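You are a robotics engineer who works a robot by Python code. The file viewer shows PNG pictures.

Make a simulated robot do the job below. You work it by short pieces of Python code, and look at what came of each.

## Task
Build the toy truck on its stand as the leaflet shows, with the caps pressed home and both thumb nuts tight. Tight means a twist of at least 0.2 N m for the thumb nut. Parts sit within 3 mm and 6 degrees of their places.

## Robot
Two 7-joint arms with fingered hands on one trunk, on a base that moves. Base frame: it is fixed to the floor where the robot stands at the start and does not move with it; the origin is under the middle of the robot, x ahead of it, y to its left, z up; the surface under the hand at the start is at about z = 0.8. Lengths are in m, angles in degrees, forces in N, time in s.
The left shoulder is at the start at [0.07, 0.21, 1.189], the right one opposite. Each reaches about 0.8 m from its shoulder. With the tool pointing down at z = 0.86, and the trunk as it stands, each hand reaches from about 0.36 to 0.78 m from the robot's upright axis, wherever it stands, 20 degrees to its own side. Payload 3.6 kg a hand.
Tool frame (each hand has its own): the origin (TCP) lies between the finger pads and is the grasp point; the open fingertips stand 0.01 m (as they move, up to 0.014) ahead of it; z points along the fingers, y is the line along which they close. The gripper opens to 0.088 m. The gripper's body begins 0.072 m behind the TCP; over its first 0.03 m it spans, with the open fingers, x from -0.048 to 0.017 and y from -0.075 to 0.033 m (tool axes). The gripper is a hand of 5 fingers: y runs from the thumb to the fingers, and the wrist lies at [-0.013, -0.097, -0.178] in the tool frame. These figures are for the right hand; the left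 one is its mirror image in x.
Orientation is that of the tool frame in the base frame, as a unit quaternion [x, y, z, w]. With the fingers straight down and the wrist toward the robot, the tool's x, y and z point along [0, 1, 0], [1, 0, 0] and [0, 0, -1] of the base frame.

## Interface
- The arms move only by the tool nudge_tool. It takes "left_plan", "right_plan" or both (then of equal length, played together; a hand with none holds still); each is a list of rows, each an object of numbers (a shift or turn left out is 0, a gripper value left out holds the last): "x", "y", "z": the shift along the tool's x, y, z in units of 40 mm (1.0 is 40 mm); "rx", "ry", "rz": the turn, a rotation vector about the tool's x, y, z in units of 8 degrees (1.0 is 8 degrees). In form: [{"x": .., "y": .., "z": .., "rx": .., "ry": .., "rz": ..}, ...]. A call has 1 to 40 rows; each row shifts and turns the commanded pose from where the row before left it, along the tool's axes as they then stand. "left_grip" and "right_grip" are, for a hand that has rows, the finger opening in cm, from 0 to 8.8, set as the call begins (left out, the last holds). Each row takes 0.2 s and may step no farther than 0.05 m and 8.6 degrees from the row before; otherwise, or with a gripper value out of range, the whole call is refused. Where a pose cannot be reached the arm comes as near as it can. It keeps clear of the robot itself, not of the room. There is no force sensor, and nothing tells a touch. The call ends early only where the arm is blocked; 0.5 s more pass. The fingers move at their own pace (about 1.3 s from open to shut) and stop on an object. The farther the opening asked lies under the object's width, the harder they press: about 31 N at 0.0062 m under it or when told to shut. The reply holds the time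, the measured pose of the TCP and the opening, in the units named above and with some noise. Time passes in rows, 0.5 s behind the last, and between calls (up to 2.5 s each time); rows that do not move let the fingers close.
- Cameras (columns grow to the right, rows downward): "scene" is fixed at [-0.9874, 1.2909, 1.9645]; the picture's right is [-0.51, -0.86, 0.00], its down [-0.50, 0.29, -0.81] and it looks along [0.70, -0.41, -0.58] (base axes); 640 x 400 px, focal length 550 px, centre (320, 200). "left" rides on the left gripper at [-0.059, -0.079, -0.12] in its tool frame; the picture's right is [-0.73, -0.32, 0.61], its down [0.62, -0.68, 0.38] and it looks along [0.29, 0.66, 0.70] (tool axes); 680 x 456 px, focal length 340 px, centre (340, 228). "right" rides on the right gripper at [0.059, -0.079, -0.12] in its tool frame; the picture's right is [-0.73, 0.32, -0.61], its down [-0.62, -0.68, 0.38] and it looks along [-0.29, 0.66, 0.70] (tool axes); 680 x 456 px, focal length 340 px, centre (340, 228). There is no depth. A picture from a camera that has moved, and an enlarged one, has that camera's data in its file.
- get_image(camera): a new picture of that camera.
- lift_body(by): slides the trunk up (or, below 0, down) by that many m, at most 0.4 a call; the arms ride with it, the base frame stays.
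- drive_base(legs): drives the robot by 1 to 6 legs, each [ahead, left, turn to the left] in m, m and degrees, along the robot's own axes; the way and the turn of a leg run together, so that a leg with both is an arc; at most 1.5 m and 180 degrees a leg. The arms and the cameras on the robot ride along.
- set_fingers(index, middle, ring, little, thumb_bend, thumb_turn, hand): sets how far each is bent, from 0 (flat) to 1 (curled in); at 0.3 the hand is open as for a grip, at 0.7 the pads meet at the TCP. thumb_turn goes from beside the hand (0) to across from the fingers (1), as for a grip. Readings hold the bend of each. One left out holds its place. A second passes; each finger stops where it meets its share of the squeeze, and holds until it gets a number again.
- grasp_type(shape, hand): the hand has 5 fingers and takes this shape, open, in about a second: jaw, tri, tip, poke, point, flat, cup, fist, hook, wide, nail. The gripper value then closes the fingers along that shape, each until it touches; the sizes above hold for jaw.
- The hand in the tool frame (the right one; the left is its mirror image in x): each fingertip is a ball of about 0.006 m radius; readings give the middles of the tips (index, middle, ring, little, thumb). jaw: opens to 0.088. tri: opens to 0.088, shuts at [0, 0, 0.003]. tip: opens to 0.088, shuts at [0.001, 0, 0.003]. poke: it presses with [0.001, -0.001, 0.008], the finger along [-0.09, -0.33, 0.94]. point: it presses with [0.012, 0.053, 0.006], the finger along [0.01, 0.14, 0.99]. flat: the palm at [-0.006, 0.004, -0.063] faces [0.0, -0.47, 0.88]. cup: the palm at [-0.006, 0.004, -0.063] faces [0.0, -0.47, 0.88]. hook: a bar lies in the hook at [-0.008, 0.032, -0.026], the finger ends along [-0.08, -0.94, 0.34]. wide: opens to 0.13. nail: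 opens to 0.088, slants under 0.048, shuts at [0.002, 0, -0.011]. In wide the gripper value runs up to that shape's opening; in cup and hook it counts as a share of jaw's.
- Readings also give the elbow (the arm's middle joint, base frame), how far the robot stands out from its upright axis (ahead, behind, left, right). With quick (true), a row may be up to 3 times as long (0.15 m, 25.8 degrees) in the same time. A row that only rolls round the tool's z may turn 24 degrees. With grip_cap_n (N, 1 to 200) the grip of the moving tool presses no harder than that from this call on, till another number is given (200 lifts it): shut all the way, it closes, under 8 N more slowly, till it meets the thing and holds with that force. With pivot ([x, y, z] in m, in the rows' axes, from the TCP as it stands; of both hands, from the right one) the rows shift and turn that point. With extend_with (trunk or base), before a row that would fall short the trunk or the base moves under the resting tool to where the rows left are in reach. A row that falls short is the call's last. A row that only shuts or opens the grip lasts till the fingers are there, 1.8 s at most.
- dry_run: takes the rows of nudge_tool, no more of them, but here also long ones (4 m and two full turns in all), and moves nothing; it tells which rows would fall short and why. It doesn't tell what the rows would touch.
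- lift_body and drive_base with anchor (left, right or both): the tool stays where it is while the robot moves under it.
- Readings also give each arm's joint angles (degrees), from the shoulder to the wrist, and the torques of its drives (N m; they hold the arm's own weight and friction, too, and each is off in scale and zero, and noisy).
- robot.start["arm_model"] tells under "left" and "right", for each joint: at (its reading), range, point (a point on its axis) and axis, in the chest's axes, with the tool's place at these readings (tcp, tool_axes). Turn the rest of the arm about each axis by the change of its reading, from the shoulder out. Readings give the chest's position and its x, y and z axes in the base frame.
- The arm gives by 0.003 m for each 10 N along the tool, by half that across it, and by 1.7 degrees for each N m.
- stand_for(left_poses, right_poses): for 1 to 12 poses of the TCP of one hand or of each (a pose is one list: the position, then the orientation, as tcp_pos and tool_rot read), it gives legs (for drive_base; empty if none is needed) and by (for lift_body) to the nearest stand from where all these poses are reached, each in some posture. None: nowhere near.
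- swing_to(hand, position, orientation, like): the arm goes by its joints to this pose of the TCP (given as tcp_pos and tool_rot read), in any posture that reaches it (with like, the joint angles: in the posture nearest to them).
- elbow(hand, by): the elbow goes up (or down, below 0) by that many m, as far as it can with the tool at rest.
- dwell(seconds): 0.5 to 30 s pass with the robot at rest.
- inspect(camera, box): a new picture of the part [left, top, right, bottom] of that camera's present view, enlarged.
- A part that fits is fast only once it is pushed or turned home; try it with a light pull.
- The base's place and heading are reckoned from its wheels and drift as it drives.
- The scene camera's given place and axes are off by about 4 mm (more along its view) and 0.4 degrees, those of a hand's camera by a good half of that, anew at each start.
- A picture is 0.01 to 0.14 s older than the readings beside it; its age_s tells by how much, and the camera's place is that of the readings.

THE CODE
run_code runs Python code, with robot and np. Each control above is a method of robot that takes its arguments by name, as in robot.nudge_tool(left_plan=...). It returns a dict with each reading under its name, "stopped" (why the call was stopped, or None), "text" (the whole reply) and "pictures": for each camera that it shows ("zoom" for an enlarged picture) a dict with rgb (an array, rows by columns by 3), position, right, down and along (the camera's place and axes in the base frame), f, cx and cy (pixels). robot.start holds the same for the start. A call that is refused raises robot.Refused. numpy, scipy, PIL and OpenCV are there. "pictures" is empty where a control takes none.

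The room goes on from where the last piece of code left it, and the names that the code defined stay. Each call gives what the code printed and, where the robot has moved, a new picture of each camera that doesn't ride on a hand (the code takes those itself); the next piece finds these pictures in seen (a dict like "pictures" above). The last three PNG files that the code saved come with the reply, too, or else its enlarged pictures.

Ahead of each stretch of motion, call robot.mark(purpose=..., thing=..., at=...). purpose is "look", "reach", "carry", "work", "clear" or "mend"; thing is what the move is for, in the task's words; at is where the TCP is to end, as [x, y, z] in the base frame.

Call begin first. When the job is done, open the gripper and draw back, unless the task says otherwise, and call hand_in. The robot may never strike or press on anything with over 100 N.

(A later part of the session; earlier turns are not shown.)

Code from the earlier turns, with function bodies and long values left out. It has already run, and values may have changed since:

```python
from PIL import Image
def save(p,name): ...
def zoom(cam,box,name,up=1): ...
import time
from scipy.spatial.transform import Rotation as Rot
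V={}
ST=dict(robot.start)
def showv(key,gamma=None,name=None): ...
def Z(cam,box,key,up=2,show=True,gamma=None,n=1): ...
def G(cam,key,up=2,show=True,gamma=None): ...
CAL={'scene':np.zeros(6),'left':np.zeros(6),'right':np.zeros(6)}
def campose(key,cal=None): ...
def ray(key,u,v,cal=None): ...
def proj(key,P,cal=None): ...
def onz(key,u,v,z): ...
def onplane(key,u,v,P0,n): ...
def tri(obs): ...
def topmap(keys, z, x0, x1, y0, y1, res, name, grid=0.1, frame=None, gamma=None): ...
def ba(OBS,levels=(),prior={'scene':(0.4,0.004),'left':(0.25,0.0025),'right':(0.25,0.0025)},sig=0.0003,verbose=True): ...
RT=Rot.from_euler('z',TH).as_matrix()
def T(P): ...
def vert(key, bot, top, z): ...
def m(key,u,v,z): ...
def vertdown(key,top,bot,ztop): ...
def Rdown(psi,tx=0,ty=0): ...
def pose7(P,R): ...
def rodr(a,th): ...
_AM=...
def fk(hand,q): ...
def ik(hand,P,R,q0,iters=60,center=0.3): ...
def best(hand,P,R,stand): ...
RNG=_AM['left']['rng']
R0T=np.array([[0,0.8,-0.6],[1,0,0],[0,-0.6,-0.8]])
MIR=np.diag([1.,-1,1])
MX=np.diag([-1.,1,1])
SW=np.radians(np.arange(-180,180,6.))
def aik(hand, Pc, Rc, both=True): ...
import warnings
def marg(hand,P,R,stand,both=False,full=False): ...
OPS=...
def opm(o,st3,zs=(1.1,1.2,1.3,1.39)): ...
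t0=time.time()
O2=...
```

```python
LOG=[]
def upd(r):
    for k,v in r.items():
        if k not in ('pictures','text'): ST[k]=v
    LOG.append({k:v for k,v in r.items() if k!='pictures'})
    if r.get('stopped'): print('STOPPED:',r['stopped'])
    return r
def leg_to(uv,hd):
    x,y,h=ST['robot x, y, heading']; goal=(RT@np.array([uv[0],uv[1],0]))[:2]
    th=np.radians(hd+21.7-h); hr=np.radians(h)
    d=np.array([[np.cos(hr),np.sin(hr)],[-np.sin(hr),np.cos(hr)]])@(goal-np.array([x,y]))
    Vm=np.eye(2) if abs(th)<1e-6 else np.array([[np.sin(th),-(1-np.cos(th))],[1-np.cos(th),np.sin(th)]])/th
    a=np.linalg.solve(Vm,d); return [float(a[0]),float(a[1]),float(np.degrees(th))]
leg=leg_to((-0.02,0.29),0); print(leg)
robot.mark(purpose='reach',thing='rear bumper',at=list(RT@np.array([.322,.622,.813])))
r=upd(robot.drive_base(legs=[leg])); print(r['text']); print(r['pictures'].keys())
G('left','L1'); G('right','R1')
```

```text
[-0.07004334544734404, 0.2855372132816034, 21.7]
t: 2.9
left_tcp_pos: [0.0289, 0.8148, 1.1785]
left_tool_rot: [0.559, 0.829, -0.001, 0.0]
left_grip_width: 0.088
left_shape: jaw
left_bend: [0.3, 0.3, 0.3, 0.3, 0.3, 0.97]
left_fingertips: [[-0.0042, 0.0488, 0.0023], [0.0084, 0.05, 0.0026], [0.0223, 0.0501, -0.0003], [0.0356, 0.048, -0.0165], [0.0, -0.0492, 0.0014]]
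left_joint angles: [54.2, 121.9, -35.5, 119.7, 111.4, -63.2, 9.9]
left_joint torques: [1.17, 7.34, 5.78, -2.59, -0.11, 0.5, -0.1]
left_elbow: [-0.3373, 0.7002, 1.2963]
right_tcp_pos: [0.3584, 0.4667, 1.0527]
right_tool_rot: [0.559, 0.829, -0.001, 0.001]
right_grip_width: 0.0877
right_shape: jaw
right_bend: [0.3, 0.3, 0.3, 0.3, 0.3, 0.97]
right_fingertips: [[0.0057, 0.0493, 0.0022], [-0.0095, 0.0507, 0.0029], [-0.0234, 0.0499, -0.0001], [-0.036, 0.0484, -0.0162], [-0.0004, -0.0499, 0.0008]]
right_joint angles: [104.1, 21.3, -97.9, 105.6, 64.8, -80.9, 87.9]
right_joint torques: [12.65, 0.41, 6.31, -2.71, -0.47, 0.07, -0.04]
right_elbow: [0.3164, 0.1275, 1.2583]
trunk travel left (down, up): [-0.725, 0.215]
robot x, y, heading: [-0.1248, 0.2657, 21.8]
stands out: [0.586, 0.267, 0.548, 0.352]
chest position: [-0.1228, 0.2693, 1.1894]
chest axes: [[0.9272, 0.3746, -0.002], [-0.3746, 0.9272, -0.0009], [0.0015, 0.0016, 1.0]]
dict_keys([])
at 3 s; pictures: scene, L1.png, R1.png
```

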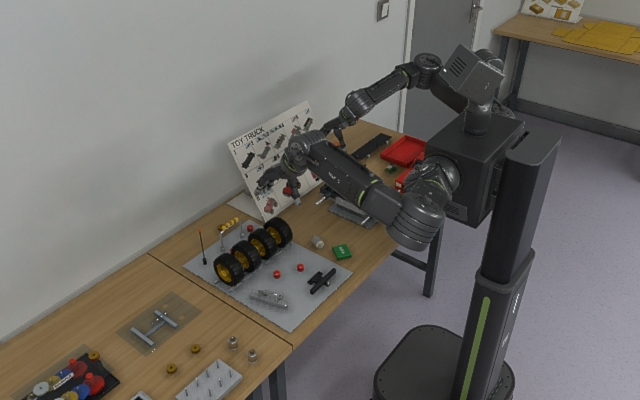

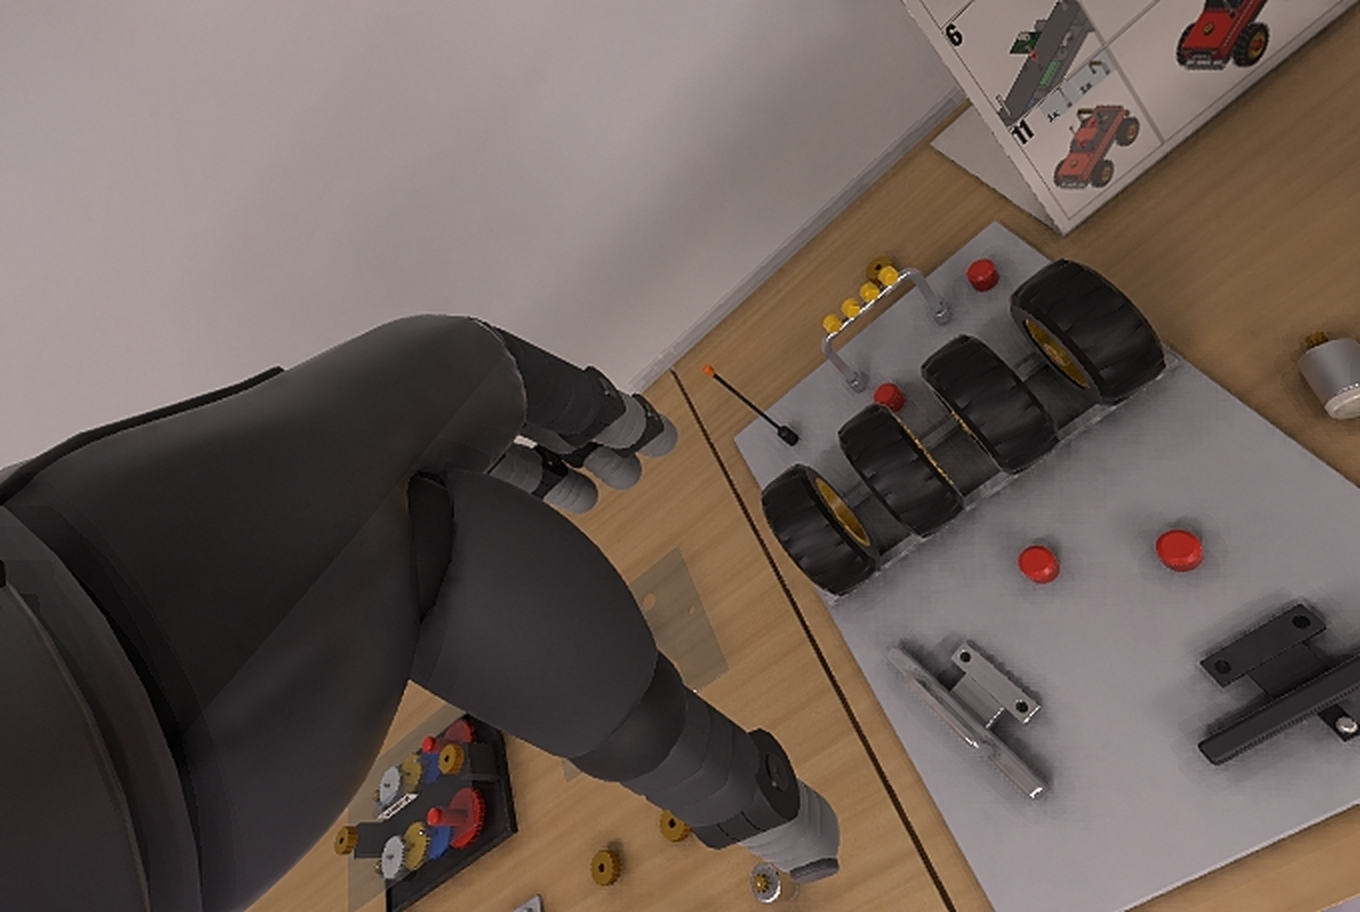

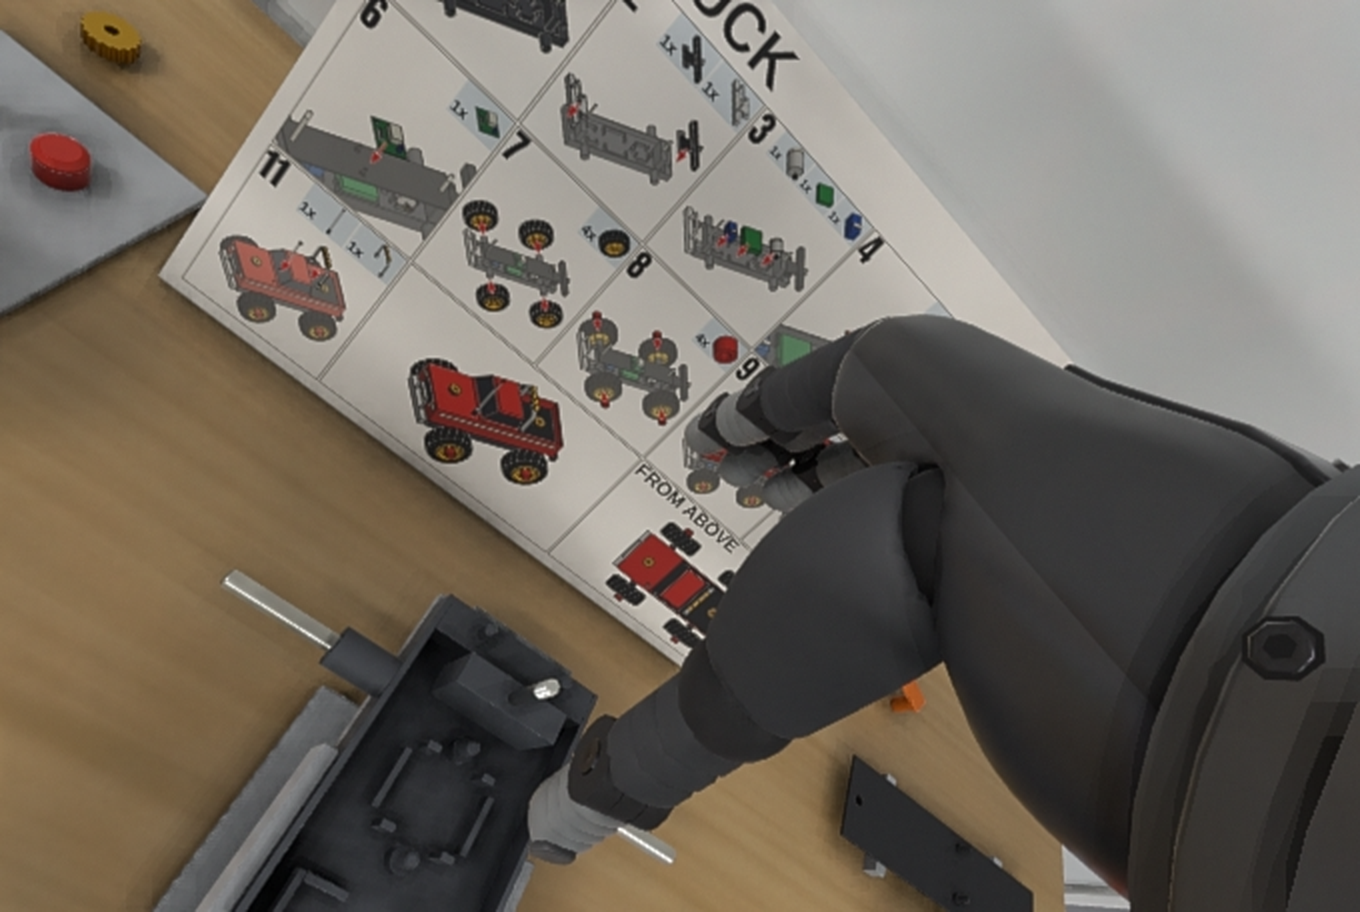

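```python
Z('right',[330,60,445,150],'R1a',gamma=0.8,n=3)
Z('right',[130,40,260,125],'R1b',gamma=0.8,n=3)
Z('right',[100,90,290,250],'R1c',gamma=0.8,n=3)
for k in ['R1a','R1b','R1c']:
    im=Image.open(k+'.png'); im.rotate(40,expand=False,resample=Image.BICUBIC).save(k+'.png')
```

```text
at 3 s; pictures: R1a.png, R1b.png, R1c.png
```

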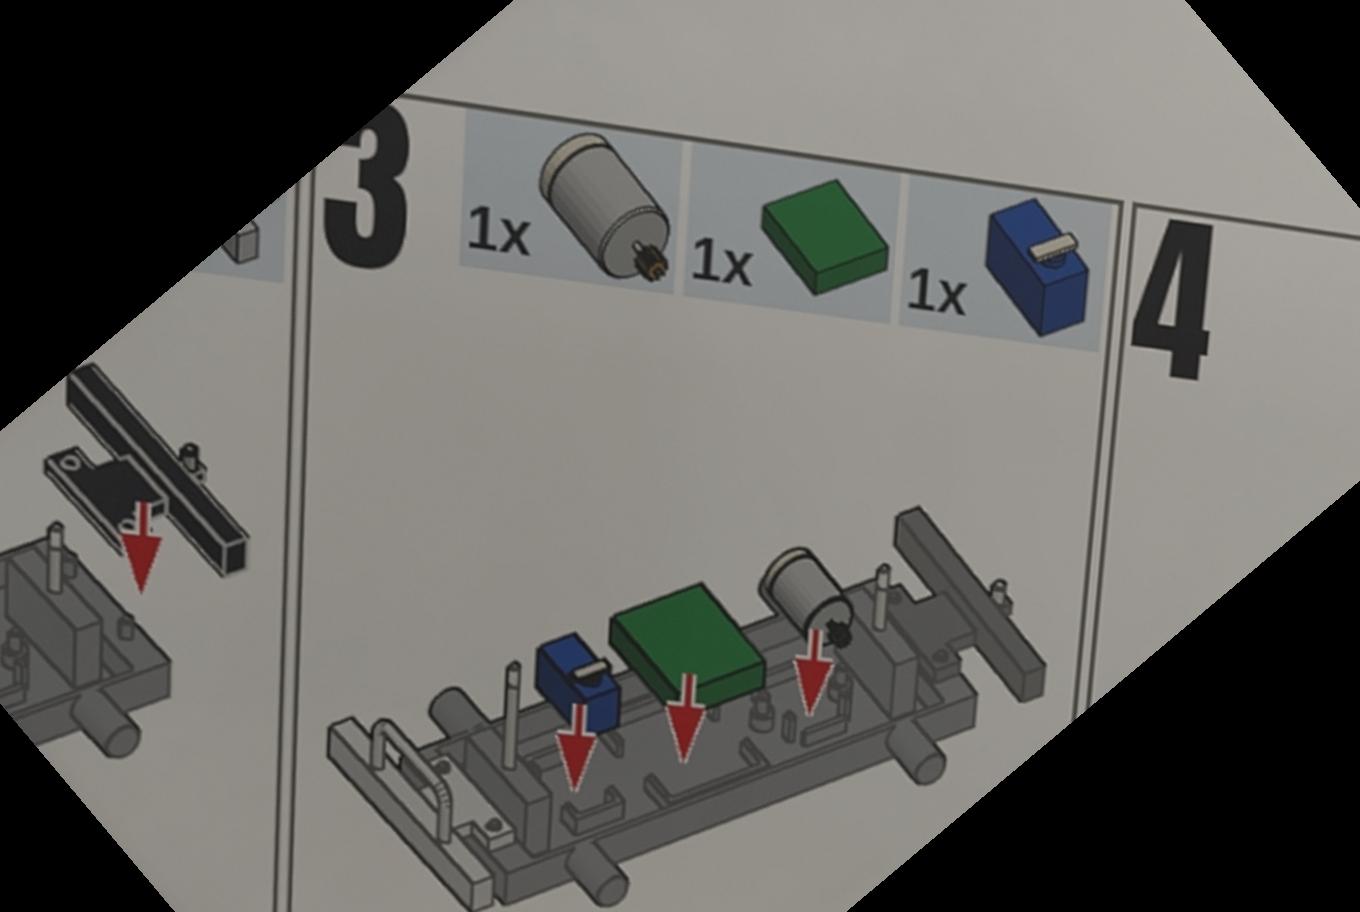

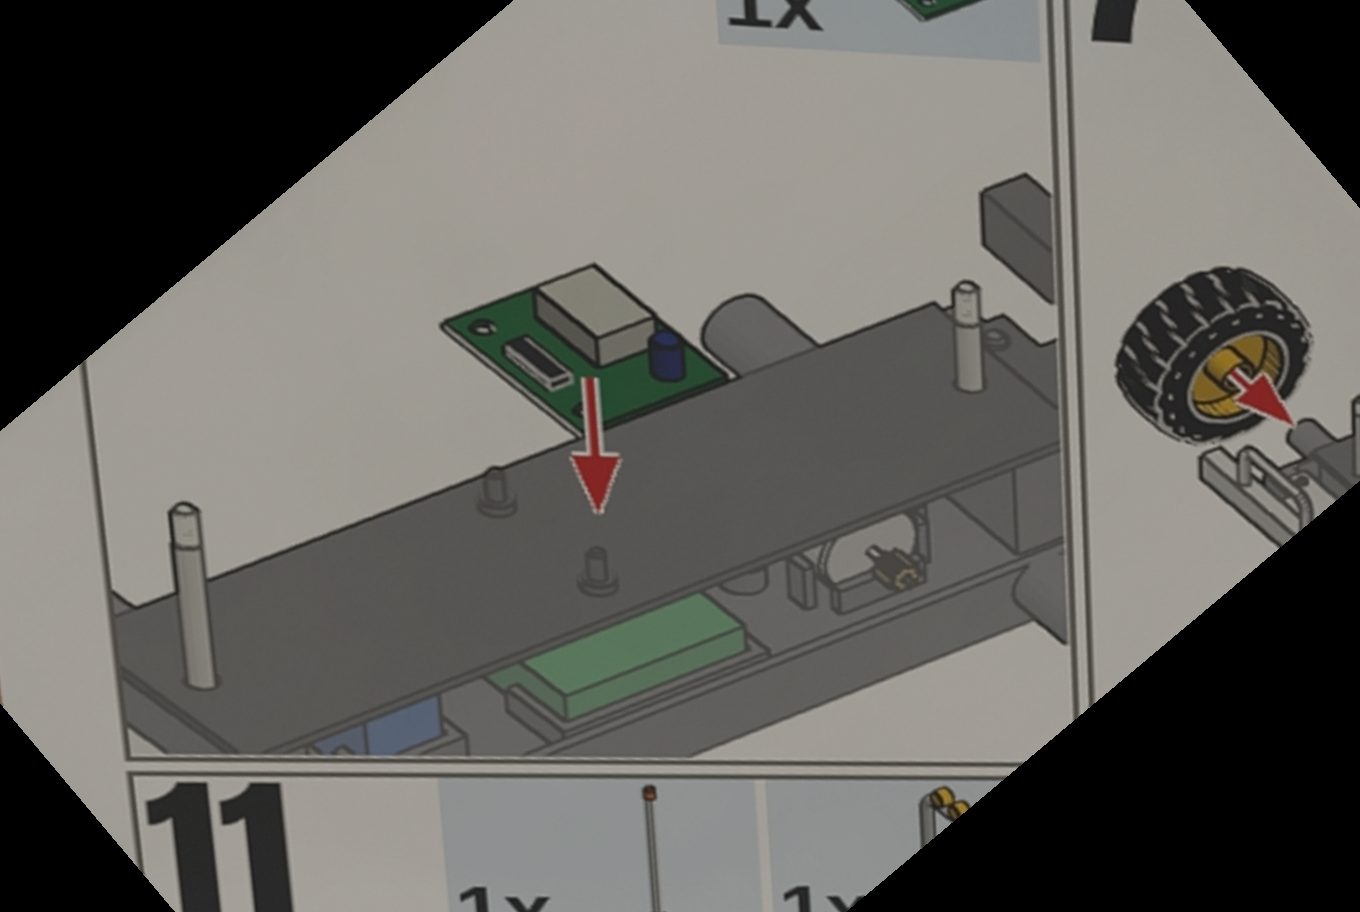

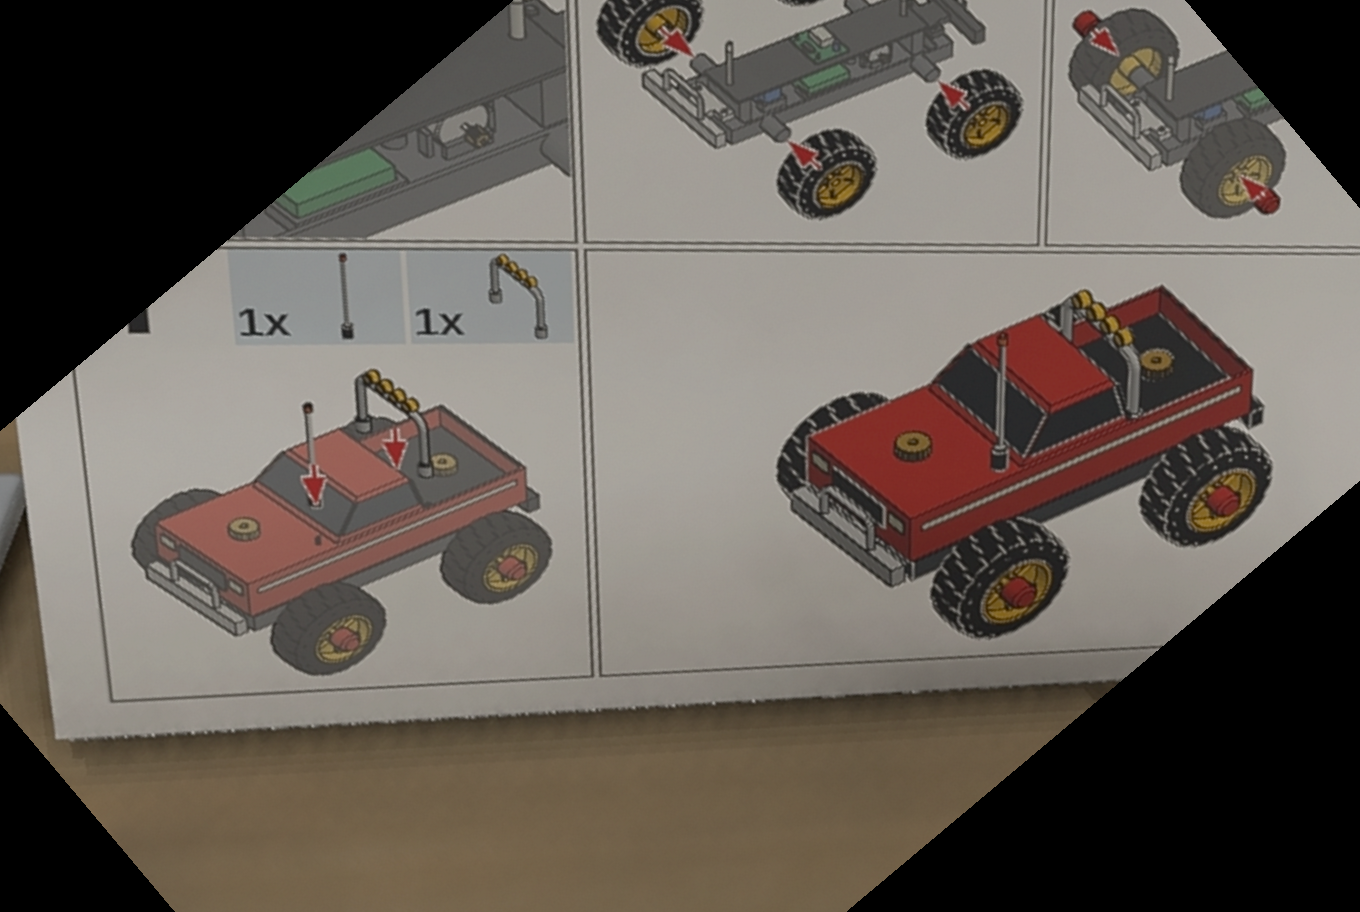

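```python
lib=r'''
import numpy as np, cv2
from PIL import Image, ImageDraw
from scipy.spatial.transform import Rotation as Rot
from scipy.optimize import least_squares
from scipy.ndimage import map_coordinates, gaussian_filter
# ---- world: table frame, mm ----
def rv(v): return Rot.from_rotvec(v).as_matrix()
def Rz(d): return Rot.from_euler('z',d,degrees=True).as_matrix()
def orth(R):
    U,_,W=np.linalg.svd(R); return U@W
SH={}      # shots
PAR={}     # all parameters by name (arrays)
PAR['cal_scene']=np.zeros(6); PAR['cal_left']=np.zeros(6); PAR['cal_right']=np.zeros(6)
STAND=[1]
def standRt(k,par=None):
    par=par or PAR; s=par.get('stand%d'%k,np.zeros(3)); R=Rz(s[2]); c=np.array([418.,258,0])
    return R, c-R@c+np.array([s[0],s[1],0])
def cam(sh,par=None):
    par=par or PAR; s=SH[sh]; c=par['cal_'+s['cam']]; R,t=s['R'],s['t']
    if s['cam']!='scene':
        Rs,ts=standRt(s['stand'],par); R=Rs@R; t=Rs@t+ts
        d=par.get('shot_'+sh)
        if d is not None: c=c+d
    return R@rv(np.radians(c[:3])), t+R@c[3:]
CAMT={'left':(np.array([[-0.7255,-0.3235,0.607],[0.624,-0.681,0.383],[0.2895,0.6565,0.6965]]).T,np.array([-59.,-79.2,-120.5])),
      'right':(np.array([[-0.7255,0.3235,-0.607],[-0.624,-0.681,0.383],[-0.2895,0.6565,0.6965]]).T,np.array([59.,-79.2,-120.5]))}
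def tool_of(sh,hand,par=None):
    s=SH[sh]; R,t=s['tool'][hand]; Rs,ts=standRt(s['stand'],par); return Rs@R, Rs@t+ts
def prj(sh,P,par=None,C=None):
    s=SH[sh]; R,t=C or cam(sh,par); q=(np.asarray(P,float)-t)@R
    return np.stack([q[...,0]/q[...,2]*s['f']+s['cx'],q[...,1]/q[...,2]*s['f']+s['cy']],-1)
def rayw(sh,uv):
    s=SH[sh]; R,t=cam(sh); d=R@np.array([(uv[0]-s['cx'])/s['f'],(uv[1]-s['cy'])/s['f'],1.]); return t,d/np.linalg.norm(d)
# ---- primitives: (kind, centre, half, R) ----
I3=np.eye(3); RY=np.array([[1.,0,0],[0,0,1],[0,-1,0]]); RX=np.array([[0,0,1.],[0,1,0],[-1,0,0]])
def box(x0,x1,y0,y1,z0,z1,k='box',R=I3): return (k,np.array([x0+x1,y0+y1,z0+z1])/2.,np.abs(np.array([x1-x0,y1-y0,z1-z0]))/2.,R)
def cyl(x,y,z0,z1,r,k='cyl'): return (k,np.array([x,y,(z0+z1)/2.]),np.array([r,r,abs(z1-z0)/2.]),I3)
def cyly(x,z,y0,y1,r,k='cyl'): return (k,np.array([x,(y0+y1)/2.,z]),np.array([r,r,abs(y1-y0)/2.]),RY)
def cylx(y,z,x0,x1,r,k='cyl'): return (k,np.array([(x0+x1)/2.,y,z]),np.array([r,r,abs(x1-x0)/2.]),RX)
def ring(x,y,z,r): return ('ring',np.array([x,y,z],float),np.array([r,r,0.]),I3)
def ringy(x,z,y,r): return ('ring',np.array([x,y,z],float),np.array([r,r,0.]),RY)
def seg(a,b):
    a=np.array(a,float); b=np.array(b,float); d=b-a; n=np.linalg.norm(d); z=d/n
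    x=np.cross(z,[0.31,0.57,0.76]); x/=np.linalg.norm(x)
    return ('seg',(a+b)/2,np.array([0,0,n/2]),np.array([x,np.cross(z,x),z]).T)
MODEL={}   # model name -> function(shape dict) -> prims
SHAPE={}   # model name -> list of names ; values in PAR['shape_'+name]
def defmodel(name,fn,**dims):
    MODEL[name]=fn; SHAPE[name]=list(dims); PAR['shape_'+name]=np.array(list(dims.values()),float)
class NS: pass
def dims(name,par=None):
    o=NS(); o.__dict__.update(zip(SHAPE[name],(par or PAR)['shape_'+name])); return o
def prims(name,par=None): return MODEL[name](dims(name,par))
INST={}    # instance -> dict(model, R0, hand)
def inst(name,model,pos,yaw=0,R=None,hand=None):
    INST[name]=dict(model=model,R0=Rz(yaw) if R is None else np.array(R),hand=hand); PAR['pose_'+name]=np.array(list(pos)+[0,0,0],float)
def lpose(name,par=None):
    p=(par or PAR)['pose_'+name]; return rv(np.radians(p[3:]))@INST[name]['R0'],p[:3]
def pose(name,sh=None,par=None):
    R,t=lpose(name,par); h=INST[name]['hand']
    if h:
        Rt,tt=tool_of(sh,h,par); return Rt@R,Rt@t+tt
    return R,t
def yawof(R): return np.degrees(np.arctan2(R[1,0],R[0,0]))
def desc(name,sh=None):
    R,t=pose(name,sh); e=Rot.from_matrix(R).as_euler('xyz',degrees=True)
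    return '%s: %s  rx %.2f ry %.2f yaw %.2f'%(name,np.round(t,2),*e)
def blocked(P,C,pr):
    # P (n,3) points, C camera centre; both in the object's frame
    out=np.zeros(len(P),bool)
    for k,c,h,R in pr:
        if k not in ('box','cyl','obox','ocyl','side'): continue
        o=(P-c)@R; d=(C-P)@R; h=np.maximum(h-0.15,1e-3)
        with np.errstate(all='ignore'):
            if 'box' in k:
                t1=(-h-o)/d; t2=(h-o)/d; lo=np.minimum(t1,t2).max(1); hi=np.maximum(t1,t2).min(1)
            else:
                a=d[:,0]**2+d[:,1]**2; b=o[:,0]*d[:,0]+o[:,1]*d[:,1]; cc=o[:,0]**2+o[:,1]**2-h[0]**2; D=b*b-a*cc
                sq=np.sqrt(np.where(D>0,D,np.nan)); t1=(-h[2]-o[:,2])/d[:,2]; t2=(h[2]-o[:,2])/d[:,2]
                lo=np.maximum((-b-sq)/a,np.minimum(t1,t2)); hi=np.minimum((-b+sq)/a,np.maximum(t1,t2))
            out|=(hi>lo)&(hi>0)&(lo<1)
    return out
def capblocked(P,C,caps):
    out=np.zeros(len(P),bool); d=C-P; L=np.linalg.norm(d,axis=1); d=d/L[:,None]
    for a,b,r in caps:
        n=max(2,int(np.linalg.norm(b-a)/(0.5*r))+1)
        for s in np.linspace(0,1,n):
            w=a+(b-a)*s-P; tt=np.clip((w*d).sum(1),0,L); out|=np.linalg.norm(w-d*tt[:,None],axis=1)<r
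    return out
def handcaps(hand,tips):
    sx=1 if hand=='right' else -1; tips=np.array(tips)*1000; A=lambda x,y,z: np.array([sx*x,y,z],float); cp=[]
    for i,x in enumerate([10,-6,-22,-37]):
        k=A(x,24,-58); t=tips[i]; d=t-k; L=np.linalg.norm(d); n=np.array([0,d[2],-d[1]])/L
        m=(k+t)/2+n*np.sqrt(max(0,(34 if i<3 else 28)**2-L*L/4))
        cp+=[(k,m,10),(m,t,8.5),(k,A(x*.8,-30,-95),14)]
    t=tips[4]; k=A(2,-32,-80); m=k+(t-k)*0.5; m[1]-=max(0,(t[1]+50))*0.25
    cp+=[(k,k+(m-k)*.6,15.5),(k,m,11),(m,t,9.5),(A(-13,-45,-108),A(-13,-97,-178),40)]
    return cp
def armcaps(sh):
    s=SH[sh]; cp=[]
    for h in ('left','right'):
        R,t=tool_of(sh,h); cp+=[(R@a+t,R@b+t,r) for a,b,r in handcaps(h,s['tips'][h])]
        if s['cam']!=h:
            Rs,ts=standRt(s['stand']); w=R@np.array([-13 if h=='right' else 13,-97,-178.])+t; e=Rs@s['elbow'][h]+ts
            cp+=[(w,e,50),(e,Rs@s['shoulder'][h]+ts,55),(R@CAMT[h][1]+t,R@(CAMT[h][1]+[0,-10,-12])+t,20)]
    return cp
def samples(name,sh,step=1.5):
    pr=prims(INST[name]['model']); R,t=pose(name,sh); C=(cam(sh)[1]-t)@R; idx=[];N=[];Tn=[]
    def add(i,n,tn): idx.extend([i]*len(n)); N.append(n); Tn.append(np.broadcast_to(tn,n.shape))
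    def lin(L):
        n=max(2,int(2*L/step)); return (np.arange(n)+.5)/n*2-1
    for i,(k,c,h,Rp) in enumerate(pr):
        if k=='box':
            for a in range(3):
                if h[a]<0.9: continue
                for s1 in(-1,1):
                    for s2 in(-1,1):
                        u=lin(h[a]); n=np.zeros((len(u),3)); n[:,a]=u; n[:,(a+1)%3]=s1; n[:,(a+2)%3]=s2; add(i,n,I3[a])
        elif k=='seg':
            u=lin(h[2]); n=np.zeros((len(u),3)); n[:,2]=u; add(i,n,I3[2])
        elif k in('cyl','ring','side'):
            m=max(16,int(2*np.pi*h[0]/step)); a=np.arange(m)*2*np.pi/m
            for z in {'cyl':(-1,1),'ring':(0,),'side':()}[k]:
                add(i,np.stack([np.cos(a),np.sin(a),a*0+z],1),np.stack([-np.sin(a),np.cos(a),a*0],1))
            if k!='ring':
                cl=(C-c)@Rp; d=np.hypot(cl[0],cl[1])
                if d>h[0]*1.05:
                    for sg in(-1,1):
                        a=np.arctan2(cl[1],cl[0])+sg*np.arccos(h[0]/d); u=lin(h[2]); add(i,np.stack([u*0+np.cos(a),u*0+np.sin(a),u],1),I3[2])
    return np.array(idx),np.vstack(N),np.vstack(Tn)
def spoints(name,idx,N,sh,par=None,Tn=None):
    pr=prims(INST[name]['model'],par); c=np.array([p[1] for p in pr]); h=np.array([p[2] for p in pr]); Rp=np.array([p[3] for p in pr])
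    R,t=pose(name,sh,par); P=(c[idx]+np.einsum('nij,nj->ni',Rp[idx],N*h[idx]))@R.T+t
    if Tn is None: return P
    return P,np.einsum('nij,nj->ni',Rp[idx],Tn)@R.T
def visible(name,sh,others=(),step=1.5,arms=True):
    idx,N,Tn=samples(name,sh,step); P,D=spoints(name,idx,N,sh,None,Tn); Rc,C=cam(sh); s=SH[sh]
    uv=prj(sh,P); H,W=s['img'].shape[:2]
    ok=((P-C)@Rc[:,2]>20)&(uv[:,0]>8)&(uv[:,0]<W-8)&(uv[:,1]>8)&(uv[:,1]<H-8)
    for o in set([name])|set(others):
        R,t=pose(o,sh); j=np.where(ok)[0]; ok[j]&=~blocked((P[j]-t)@R,(C-t)@R,prims(INST[o]['model']))
    if arms:
        j=np.where(ok)[0]; ok[j]&=~capblocked(P[j],C,armcaps(sh))
    for poly in s.get('mask',[]):
        j=np.where(ok)[0]; ok[j]&=np.array([cv2.pointPolygonTest(np.array(poly,np.float32),(float(a),float(b)),False)<0 for a,b in uv[j]],bool)
    return idx[ok],N[ok],P[ok],D[ok],uv[ok]
def fimg(sh):
    s=SH[sh]
    if 'F' not in s:
        a=np.sqrt(s['img'].astype(np.float32)+4)*16; s['F']=gaussian_filter(a,(0.8,0.8,0))
        for o in SH.values():
            if o is not s and 'F' in o and o.get('n',0)<s.get('n',0)-12: del o['F']
    return s['F']
def assoc(name,sh,others=(),wmm=1.5,step=1.5,thr=1.2):
    idx,N,P,D,uv=visible(name,sh,others,step)
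    if len(idx)==0: return None
    Rc,C=cam(sh); s=SH[sh]; sc=s['f']/((P-C)@Rc[:,2]); tg=(prj(sh,P+D*0.1)-uv)*10; L=np.linalg.norm(tg,axis=1); tg/=L[:,None]+1e-9; nr=np.stack([-tg[:,1],tg[:,0]],1)
    w=max(2.5,float(np.median(sc))*wmm); offs=np.arange(-w-1,w+1.01,0.5); F=fimg(sh); tl=np.linspace(-1,1,5)*max(1.5,min(5,np.median(sc)*0.5))
    X=uv[:,None,None,:]+offs[None,:,None,None]*nr[:,None,None,:]+tl[None,None,:,None]*tg[:,None,None,:]-0.5
    prof=np.stack([map_coordinates(F[...,c],[X[...,1],X[...,0]],order=1,mode='nearest').mean(2) for c in range(3)],-1)
    g=np.linalg.norm(prof[:,2:]-prof[:,:-2],axis=-1)/np.sqrt(3); o=offs[1:-1]
    pk=np.zeros_like(g,bool); pk[:,1:-1]=(g[:,1:-1]>=g[:,:-2])&(g[:,1:-1]>g[:,2:])
    score=np.where(pk&(g>thr),np.minimum(g,8*thr)**.7*np.exp(-0.5*(o/(0.6*w))**2),0); j=score.argmax(1); r=np.arange(len(j)); ok=(score[r,j]>0)&(L>0.3*sc)
    j=np.clip(j,1,len(o)-2); a,b,c=g[r,j-1],g[r,j],g[r,j+1]; off=o[j]+0.25*(a-c)/np.minimum(a-2*b+c,-1e-6)
    m=uv+off[:,None]*nr; wt=np.sqrt(np.clip(b/(4*thr),0.2,1))
    if ok.sum()==0: return None
    return dict(name=name,sh=sh,idx=idx[ok],N=N[ok],m=m[ok],nr=nr[ok],sc=sc[ok],wt=wt[ok],nvis=len(idx))
def eres(a,par=None):
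    P=spoints(a['name'],a['idx'],a['N'],a['sh'],par); return ((prj(a['sh'],P,par)-a['m'])*a['nr']).sum(1)/a['sc']
def solve(A,free,extra=None,scale=0.2,prior0=None,its=8):
    # free: name -> sigma array (0 = fixed) ; residuals in mm ; returns sigmas
    keys=list(free); sg={k:np.broadcast_to(np.array(free[k],float),PAR[k].shape) for k in keys}
    cols=[(k,i) for k in keys for i in range(len(sg[k])) if sg[k][i]>0]
    p0={k:np.array((prior0 or {}).get(k,PAR[k])) for k in keys}
    def deps(a):
        s=SH[a['sh']]; return {'pose_'+a['name'],'shape_'+INST[a['name']]['model'],'cal_'+s['cam'],'stand%d'%s['stand'],'shot_'+a['sh']}
    for it in range(its):
        H=np.zeros((len(cols),)*2); b=np.zeros(len(cols))
        blocks=[(lambda par,a=a:eres(a,par),deps(a),a) for a in A]+[(f,d,None) for f,d in (extra or [])]
        for f,dp,a in blocks:
            r=f(PAR); cj=[j for j,(k,i) in enumerate(cols) if k in dp]
            if not cj: continue
            J=np.zeros((len(r),len(cj)))
            for n,j in enumerate(cj):
                k,i=cols[j]; old=PAR[k][i]; PAR[k][i]=old+1e-3; J[:,n]=(f(PAR)-r)/1e-3; PAR[k][i]=old
            if a is not None:
                sc=np.maximum(scale,0.5/a['sc']); w=a['wt']**2/(1+(r/sc)**2)/(3*sc)**2
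            else: w=np.ones(len(r))
            H[np.ix_(cj,cj)]+=J.T@(J*w[:,None]); b[cj]+=J.T@(w*r)
        for j,(k,i) in enumerate(cols): H[j,j]+=1/sg[k][i]**2; b[j]+=(PAR[k][i]-p0[k][i])/sg[k][i]**2
        dx=-np.linalg.solve(H,b)
        for j,(k,i) in enumerate(cols): PAR[k][i]+=dx[j]
        if np.abs(dx).max()<2e-3: break
    sd=np.sqrt(np.diag(np.linalg.inv(H))); out={k:np.zeros(len(PAR[k])) for k in keys}
    for j,(k,i) in enumerate(cols): out[k][i]=sd[j]
    return out
def fit(pairs,free,others=(),ws=(3,2,1.2,0.8),extra=None,step=1.5,quiet=False,prior0=None,thr=1.2):
    p0={k:PAR[k].copy() for k in free}; p0.update(prior0 or {})
    for w in ws:
        A=[assoc(n,s,(others.get(s,()) if isinstance(others,dict) else others),w,step,thr) for n,s in pairs]; A=[a for a in A if a is not None]
        sd=solve(A,free,extra,scale=max(0.12,w/6),prior0=p0,its=5)
    if not quiet:
        for a in A:
            r=eres(a); print('  %s/%s n=%d/%d med=%.2f in0.3=%d%%'%(a['name'],a['sh'],len(r),a['nvis'],np.median(np.abs(r)),100*np.mean(np.abs(r)<0.3)))
    return A,sd
VIEW={}
def show(sh,names=(),at=None,size=None,gamma=0.65,file=None,others=(),pts=None,W=1200,asp=0.67,arms=True,step=0.8,box=None):
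    s=SH[sh]; H0,W0=s['img'].shape[:2]
    if box is not None: x0,y0,x1,y1=box
    elif at is None: x0,y0,x1,y1=0,0,W0,H0
    else:
        R,C=cam(sh); c=prj(sh,at); hw=size/2*s['f']/np.linalg.norm(np.array(at)-C); x0,x1,y0,y1=c[0]-hw,c[0]+hw,c[1]-hw*asp,c[1]+hw*asp
    k=W/(x1-x0); Hh=int((y1-y0)*k); M=np.array([[k,0,(0.5-x0)*k-0.5],[0,k,(0.5-y0)*k-0.5]])
    src=s['img'] if k>0.7 else cv2.GaussianBlur(s['img'],(0,0),0.45/k)
    a=cv2.warpAffine(src,M,(W,Hh),flags=cv2.INTER_CUBIC); a=(255*(a/255.)**gamma).astype(np.uint8)
    cols=[(0,255,0),(255,0,255),(0,255,255),(255,255,0),(255,128,0)]
    for i,n in enumerate(names):
        uv=visible(n,sh,list(names)+list(others),step,arms)[4]
        for u,v in (uv-[x0,y0])*k: cv2.circle(a,(int((u-.5)*16),int((v-.5)*16)),14,cols[i%5],-1,cv2.LINE_AA,4)
    if pts is not None:
        for u,v in (prj(sh,np.array(pts,float).reshape(-1,3))-[x0,y0])*k: cv2.drawMarker(a,(int(u),int(v)),(255,0,0),cv2.MARKER_CROSS,14,1)
    VIEW[file or sh]=(sh,x0,y0,k)
    if file!=False: Image.fromarray(a).save((file or sh)+'.png')
    return a
def pk(view,u,v):
    sh,x0,y0,k=VIEW[view]; return sh,np.array([x0+u/k,y0+v/k])
def pz(view,u,v,z):
    t,d=rayw(*pk(view,u,v)); return t+d*(z-t[2])/d[2]
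def pax(view,u,v,ax,val):
    t,d=rayw(*pk(view,u,v)); return t+d*(val-t[ax])/d[ax]
def ptri(*obs):
    A=np.zeros((3,3)); b=np.zeros(3); rs=[rayw(*pk(*o)) for o in obs]
    for t,d in rs: M=np.eye(3)-np.outer(d,d); A+=M; b+=M@t
    P=np.linalg.solve(A,b); return P,[round(float(np.linalg.norm(np.cross(P-t,d))),2) for t,d in rs]
'''
open('vlib.py','w').write(lib)
_old=dict(ray=ray,proj=proj,tri=tri)
exec(lib)
def state(st=None):
    st=st or ST; ch=np.array(st['chest position']); ax=np.array(st['chest axes'])
    return dict(tool={h:(RT.T@Rot.from_quat(st[h+'_tool_rot']).as_matrix(),T(st[h+'_tcp_pos'])*1000) for h in('left','right')},
      tips={h:np.array(st[h+'_fingertips']) for h in('left','right')},elbow={h:T(st[h+'_elbow'])*1000 for h in('left','right')},
      shoulder={h:T(ch+0.068*ax[0]+s*0.21*ax[1])*1000 for h,s in(('left',1),('right',-1))})
def addshot(key,camn,p,img,f,cx,cy,stand=None,st=None):
    R=orth(np.array([p['right'],p['down'],p['along']],float).T)
    SH[key]=dict(cam=camn,R=RT.T@R,t=T(p['position'])*1000,img=img,f=f,cx=cx,cy=cy,stand=STAND[0] if stand is None else stand,n=len(SH),**state(st))
    if camn!='scene': PAR['shot_'+key]=np.zeros(6)
def snap(camn,key,at=None,size=None,k=None,box=None,maxt=6):
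    # enlarged mosaic round the world point at (size in mm), or the whole picture
    p=robot.get_image(camera=camn)['pictures'][camn]; H,W=p['rgb'].shape[:2]
    addshot(key,camn,p,np.asarray(p['rgb']).astype(np.uint8),p['f'],p['cx'],p['cy'])
    if box is None:
        if at is None: box=[0,0,W,H]
        else:
            at=np.array(at,float).reshape(-1,3); d=np.vstack([np.eye(3),-np.eye(3)])*size/2
            uv=prj(key,(at[:,None]+d[None]).reshape(-1,3)); box=[*uv.min(0),*uv.max(0)]
    x0,y0,x1,y1=int(max(0,box[0])),int(max(0,box[1])),int(min(W,box[2]+1)),int(min(H,box[3]+1))
    if x1-x0<8 or y1-y0<8: print(key,'not in view'); return
    for kk in ([k] if k else [6,5,4,3,2.5,2,1.5,1]):
        tw,th=int(W/kk),int(H/kk); nx,ny=int(np.ceil((x1-x0-3)/(tw-3))),int(np.ceil((y1-y0-3)/(th-3)))
        if nx*ny<=maxt: break
    # grow the box to what the tiles cover
    cw,chh=min(W,nx*(tw-3)+3),min(H,ny*(th-3)+3); x0=int(np.clip((x0+x1-cw)//2,0,W-cw)); y0=int(np.clip((y0+y1-chh)//2,0,H-chh))
    f=p['f']*kk; cx=(p['cx']-x0)*kk; cy=(p['cy']-y0)*kk; Wm,Hm=int(cw*kk),int(chh*kk); acc=np.zeros((Hm,Wm,3),np.float32); wt=np.zeros((Hm,Wm),np.float32)
    for i in range(nx):
        for j in range(ny):
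            a=min(x0+i*(tw-3),W-tw); b=min(y0+j*(th-3),H-th)
            z=robot.inspect(camera=camn,box=[a,b,a+tw,b+th])['pictures']['zoom']; s=f/z['f']
            M=np.array([[s,0,cx+(0.5-z['cx'])*s-0.5],[0,s,cy+(0.5-z['cy'])*s-0.5]]); im=np.asarray(z['rgb']).astype(np.float32)
            yy,xx=np.mgrid[:im.shape[0],:im.shape[1]]; w=np.clip(np.minimum(np.minimum(xx,im.shape[1]-1-xx),np.minimum(yy,im.shape[0]-1-yy))/(3.*kk),1e-3,1).astype(np.float32)
            w=cv2.warpAffine(w,M,(Wm,Hm),flags=cv2.INTER_LINEAR); acc+=cv2.warpAffine(im,M,(Wm,Hm),flags=cv2.INTER_CUBIC,borderMode=cv2.BORDER_REPLICATE)*w[...,None]; wt+=w
    SH[key].update(img=(acc/np.maximum(wt,1e-6)[...,None]).clip(0,255).astype(np.uint8),f=f,cx=cx,cy=cy)
for k,p in V.items():
    if k[1]=='0' or k[1]=='m': addshot(k,p['cam'],p,np.asarray(p['rgb']).astype(np.uint8),p['f'],p['cx'],p['cy'],stand=0,st=robot.start)
for c in CAL: PAR['cal_'+c]=np.concatenate([np.degrees(CAL[c][:3]),CAL[c][3:]*1000])
PAR['stand0']=np.zeros(3); PAR['stand1']=np.zeros(3)
def chassis(d):
    L,Wd,zt=d.L,d.W,d.zt; P=[]
    for s in(-1,1):
        P+=[box(-L,L,s*Wd,s*(Wd-d.wt),d.zb,zt),box(s*L,s*d.ed,-Wd+d.wt,Wd-d.wt,d.zb,zt)]
        P+=[box(s*d.b0,s*d.b1,-d.bw,d.bw,0,d.bz),cyl(s*d.px,0,d.bz,d.pzr if s>0 else d.pzf,d.pr)]
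        for t in(-1,1):
            P+=[cyl(s*d.gx,t*d.gy,zt,d.gz,d.gr),cyly(s*d.ax,d.az,t*Wd,t*d.by,d.br),cyly(s*d.ax,d.az,t*d.by,t*d.ay,d.ar)]
            P+=[box(d.mx+s*d.mp0,d.mx+s*(d.mp0+2.2),t*d.mq0,t*d.mq1,0,d.mpz)]
            P+=[box(d.bx+s*d.bl,d.bx+s*(d.bl+d.nt),t*d.bg,t*d.bh,0,d.bnz),box(d.sx+s*d.sl,d.sx+s*(d.sl+d.nt),t*d.sg,t*d.sh,0,d.snz)]
        P+=[cyl(d.mx+s*d.cx,0,0,d.cz0,d.cr0),cyl(d.mx+s*d.cx,0,d.cz0,d.cz1,d.cr1),box(d.mx-d.mw,d.mx+d.mw,s*d.me,s*(d.me+d.nt),0,d.mez)]
        P+=[box(d.bx-d.bl-d.nt,d.bx+d.bl+d.nt,s*d.bh,s*(d.bh+d.nt),0,d.bnz),box(d.sx-d.sl-d.nt,d.sx+d.sl+d.nt,s*d.sh,s*(d.sh+d.nt),0,d.snz)]
        P+=[box(-62,62,s*(Wd+.5),s*(Wd+5),-8,d.zt-1,'obox')]
    return P+[box(-L,L,-Wd,Wd,d.zb,0,'obox'),box(-L-5,L+5,-Wd-5,Wd+5,d.zb-6,d.zb,'obox')]
defmodel('chassis',chassis,L=134.5,W=44,zt=15.2,wt=3,zb=-4.5,ed=120,b0=98,b1=112,bw=26,bz=34,px=105.2,pzr=68.5,pzf=94.5,pr=3.2,gx=127.4,gy=22,gz=25,gr=3,ax=92.3,az=8.3,by=72.5,br=9,ay=120,ar=3.7,
  mx=62,mp0=14.7,mq0=11.5,mq1=16.5,mpz=13,bx=-6,bl=26.5,nt=2.2,bg=15,bh=29.7,bnz=7.6,sx=-68.4,sl=11.4,sg=11.5,sh=21,snz=10,cx=22.4,cz0=8,cr0=5.5,cz1=17,cr1=3,mw=11.6,me=19.5,mez=8)
inst('ch','chassis',[418.3,258,854],0.3)
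t0=time.time(); snap('right','R1',box=[70,270,350,456]); snap('left','L1',box=[420,230,680,456]); print(time.time()-t0)
show('S0a',['ch'],gamma=0.6); show('R1',['ch'],gamma=0.55)
```

```text
14.192795515060425
at 3 s; pictures: S0a.png, R1.png
```

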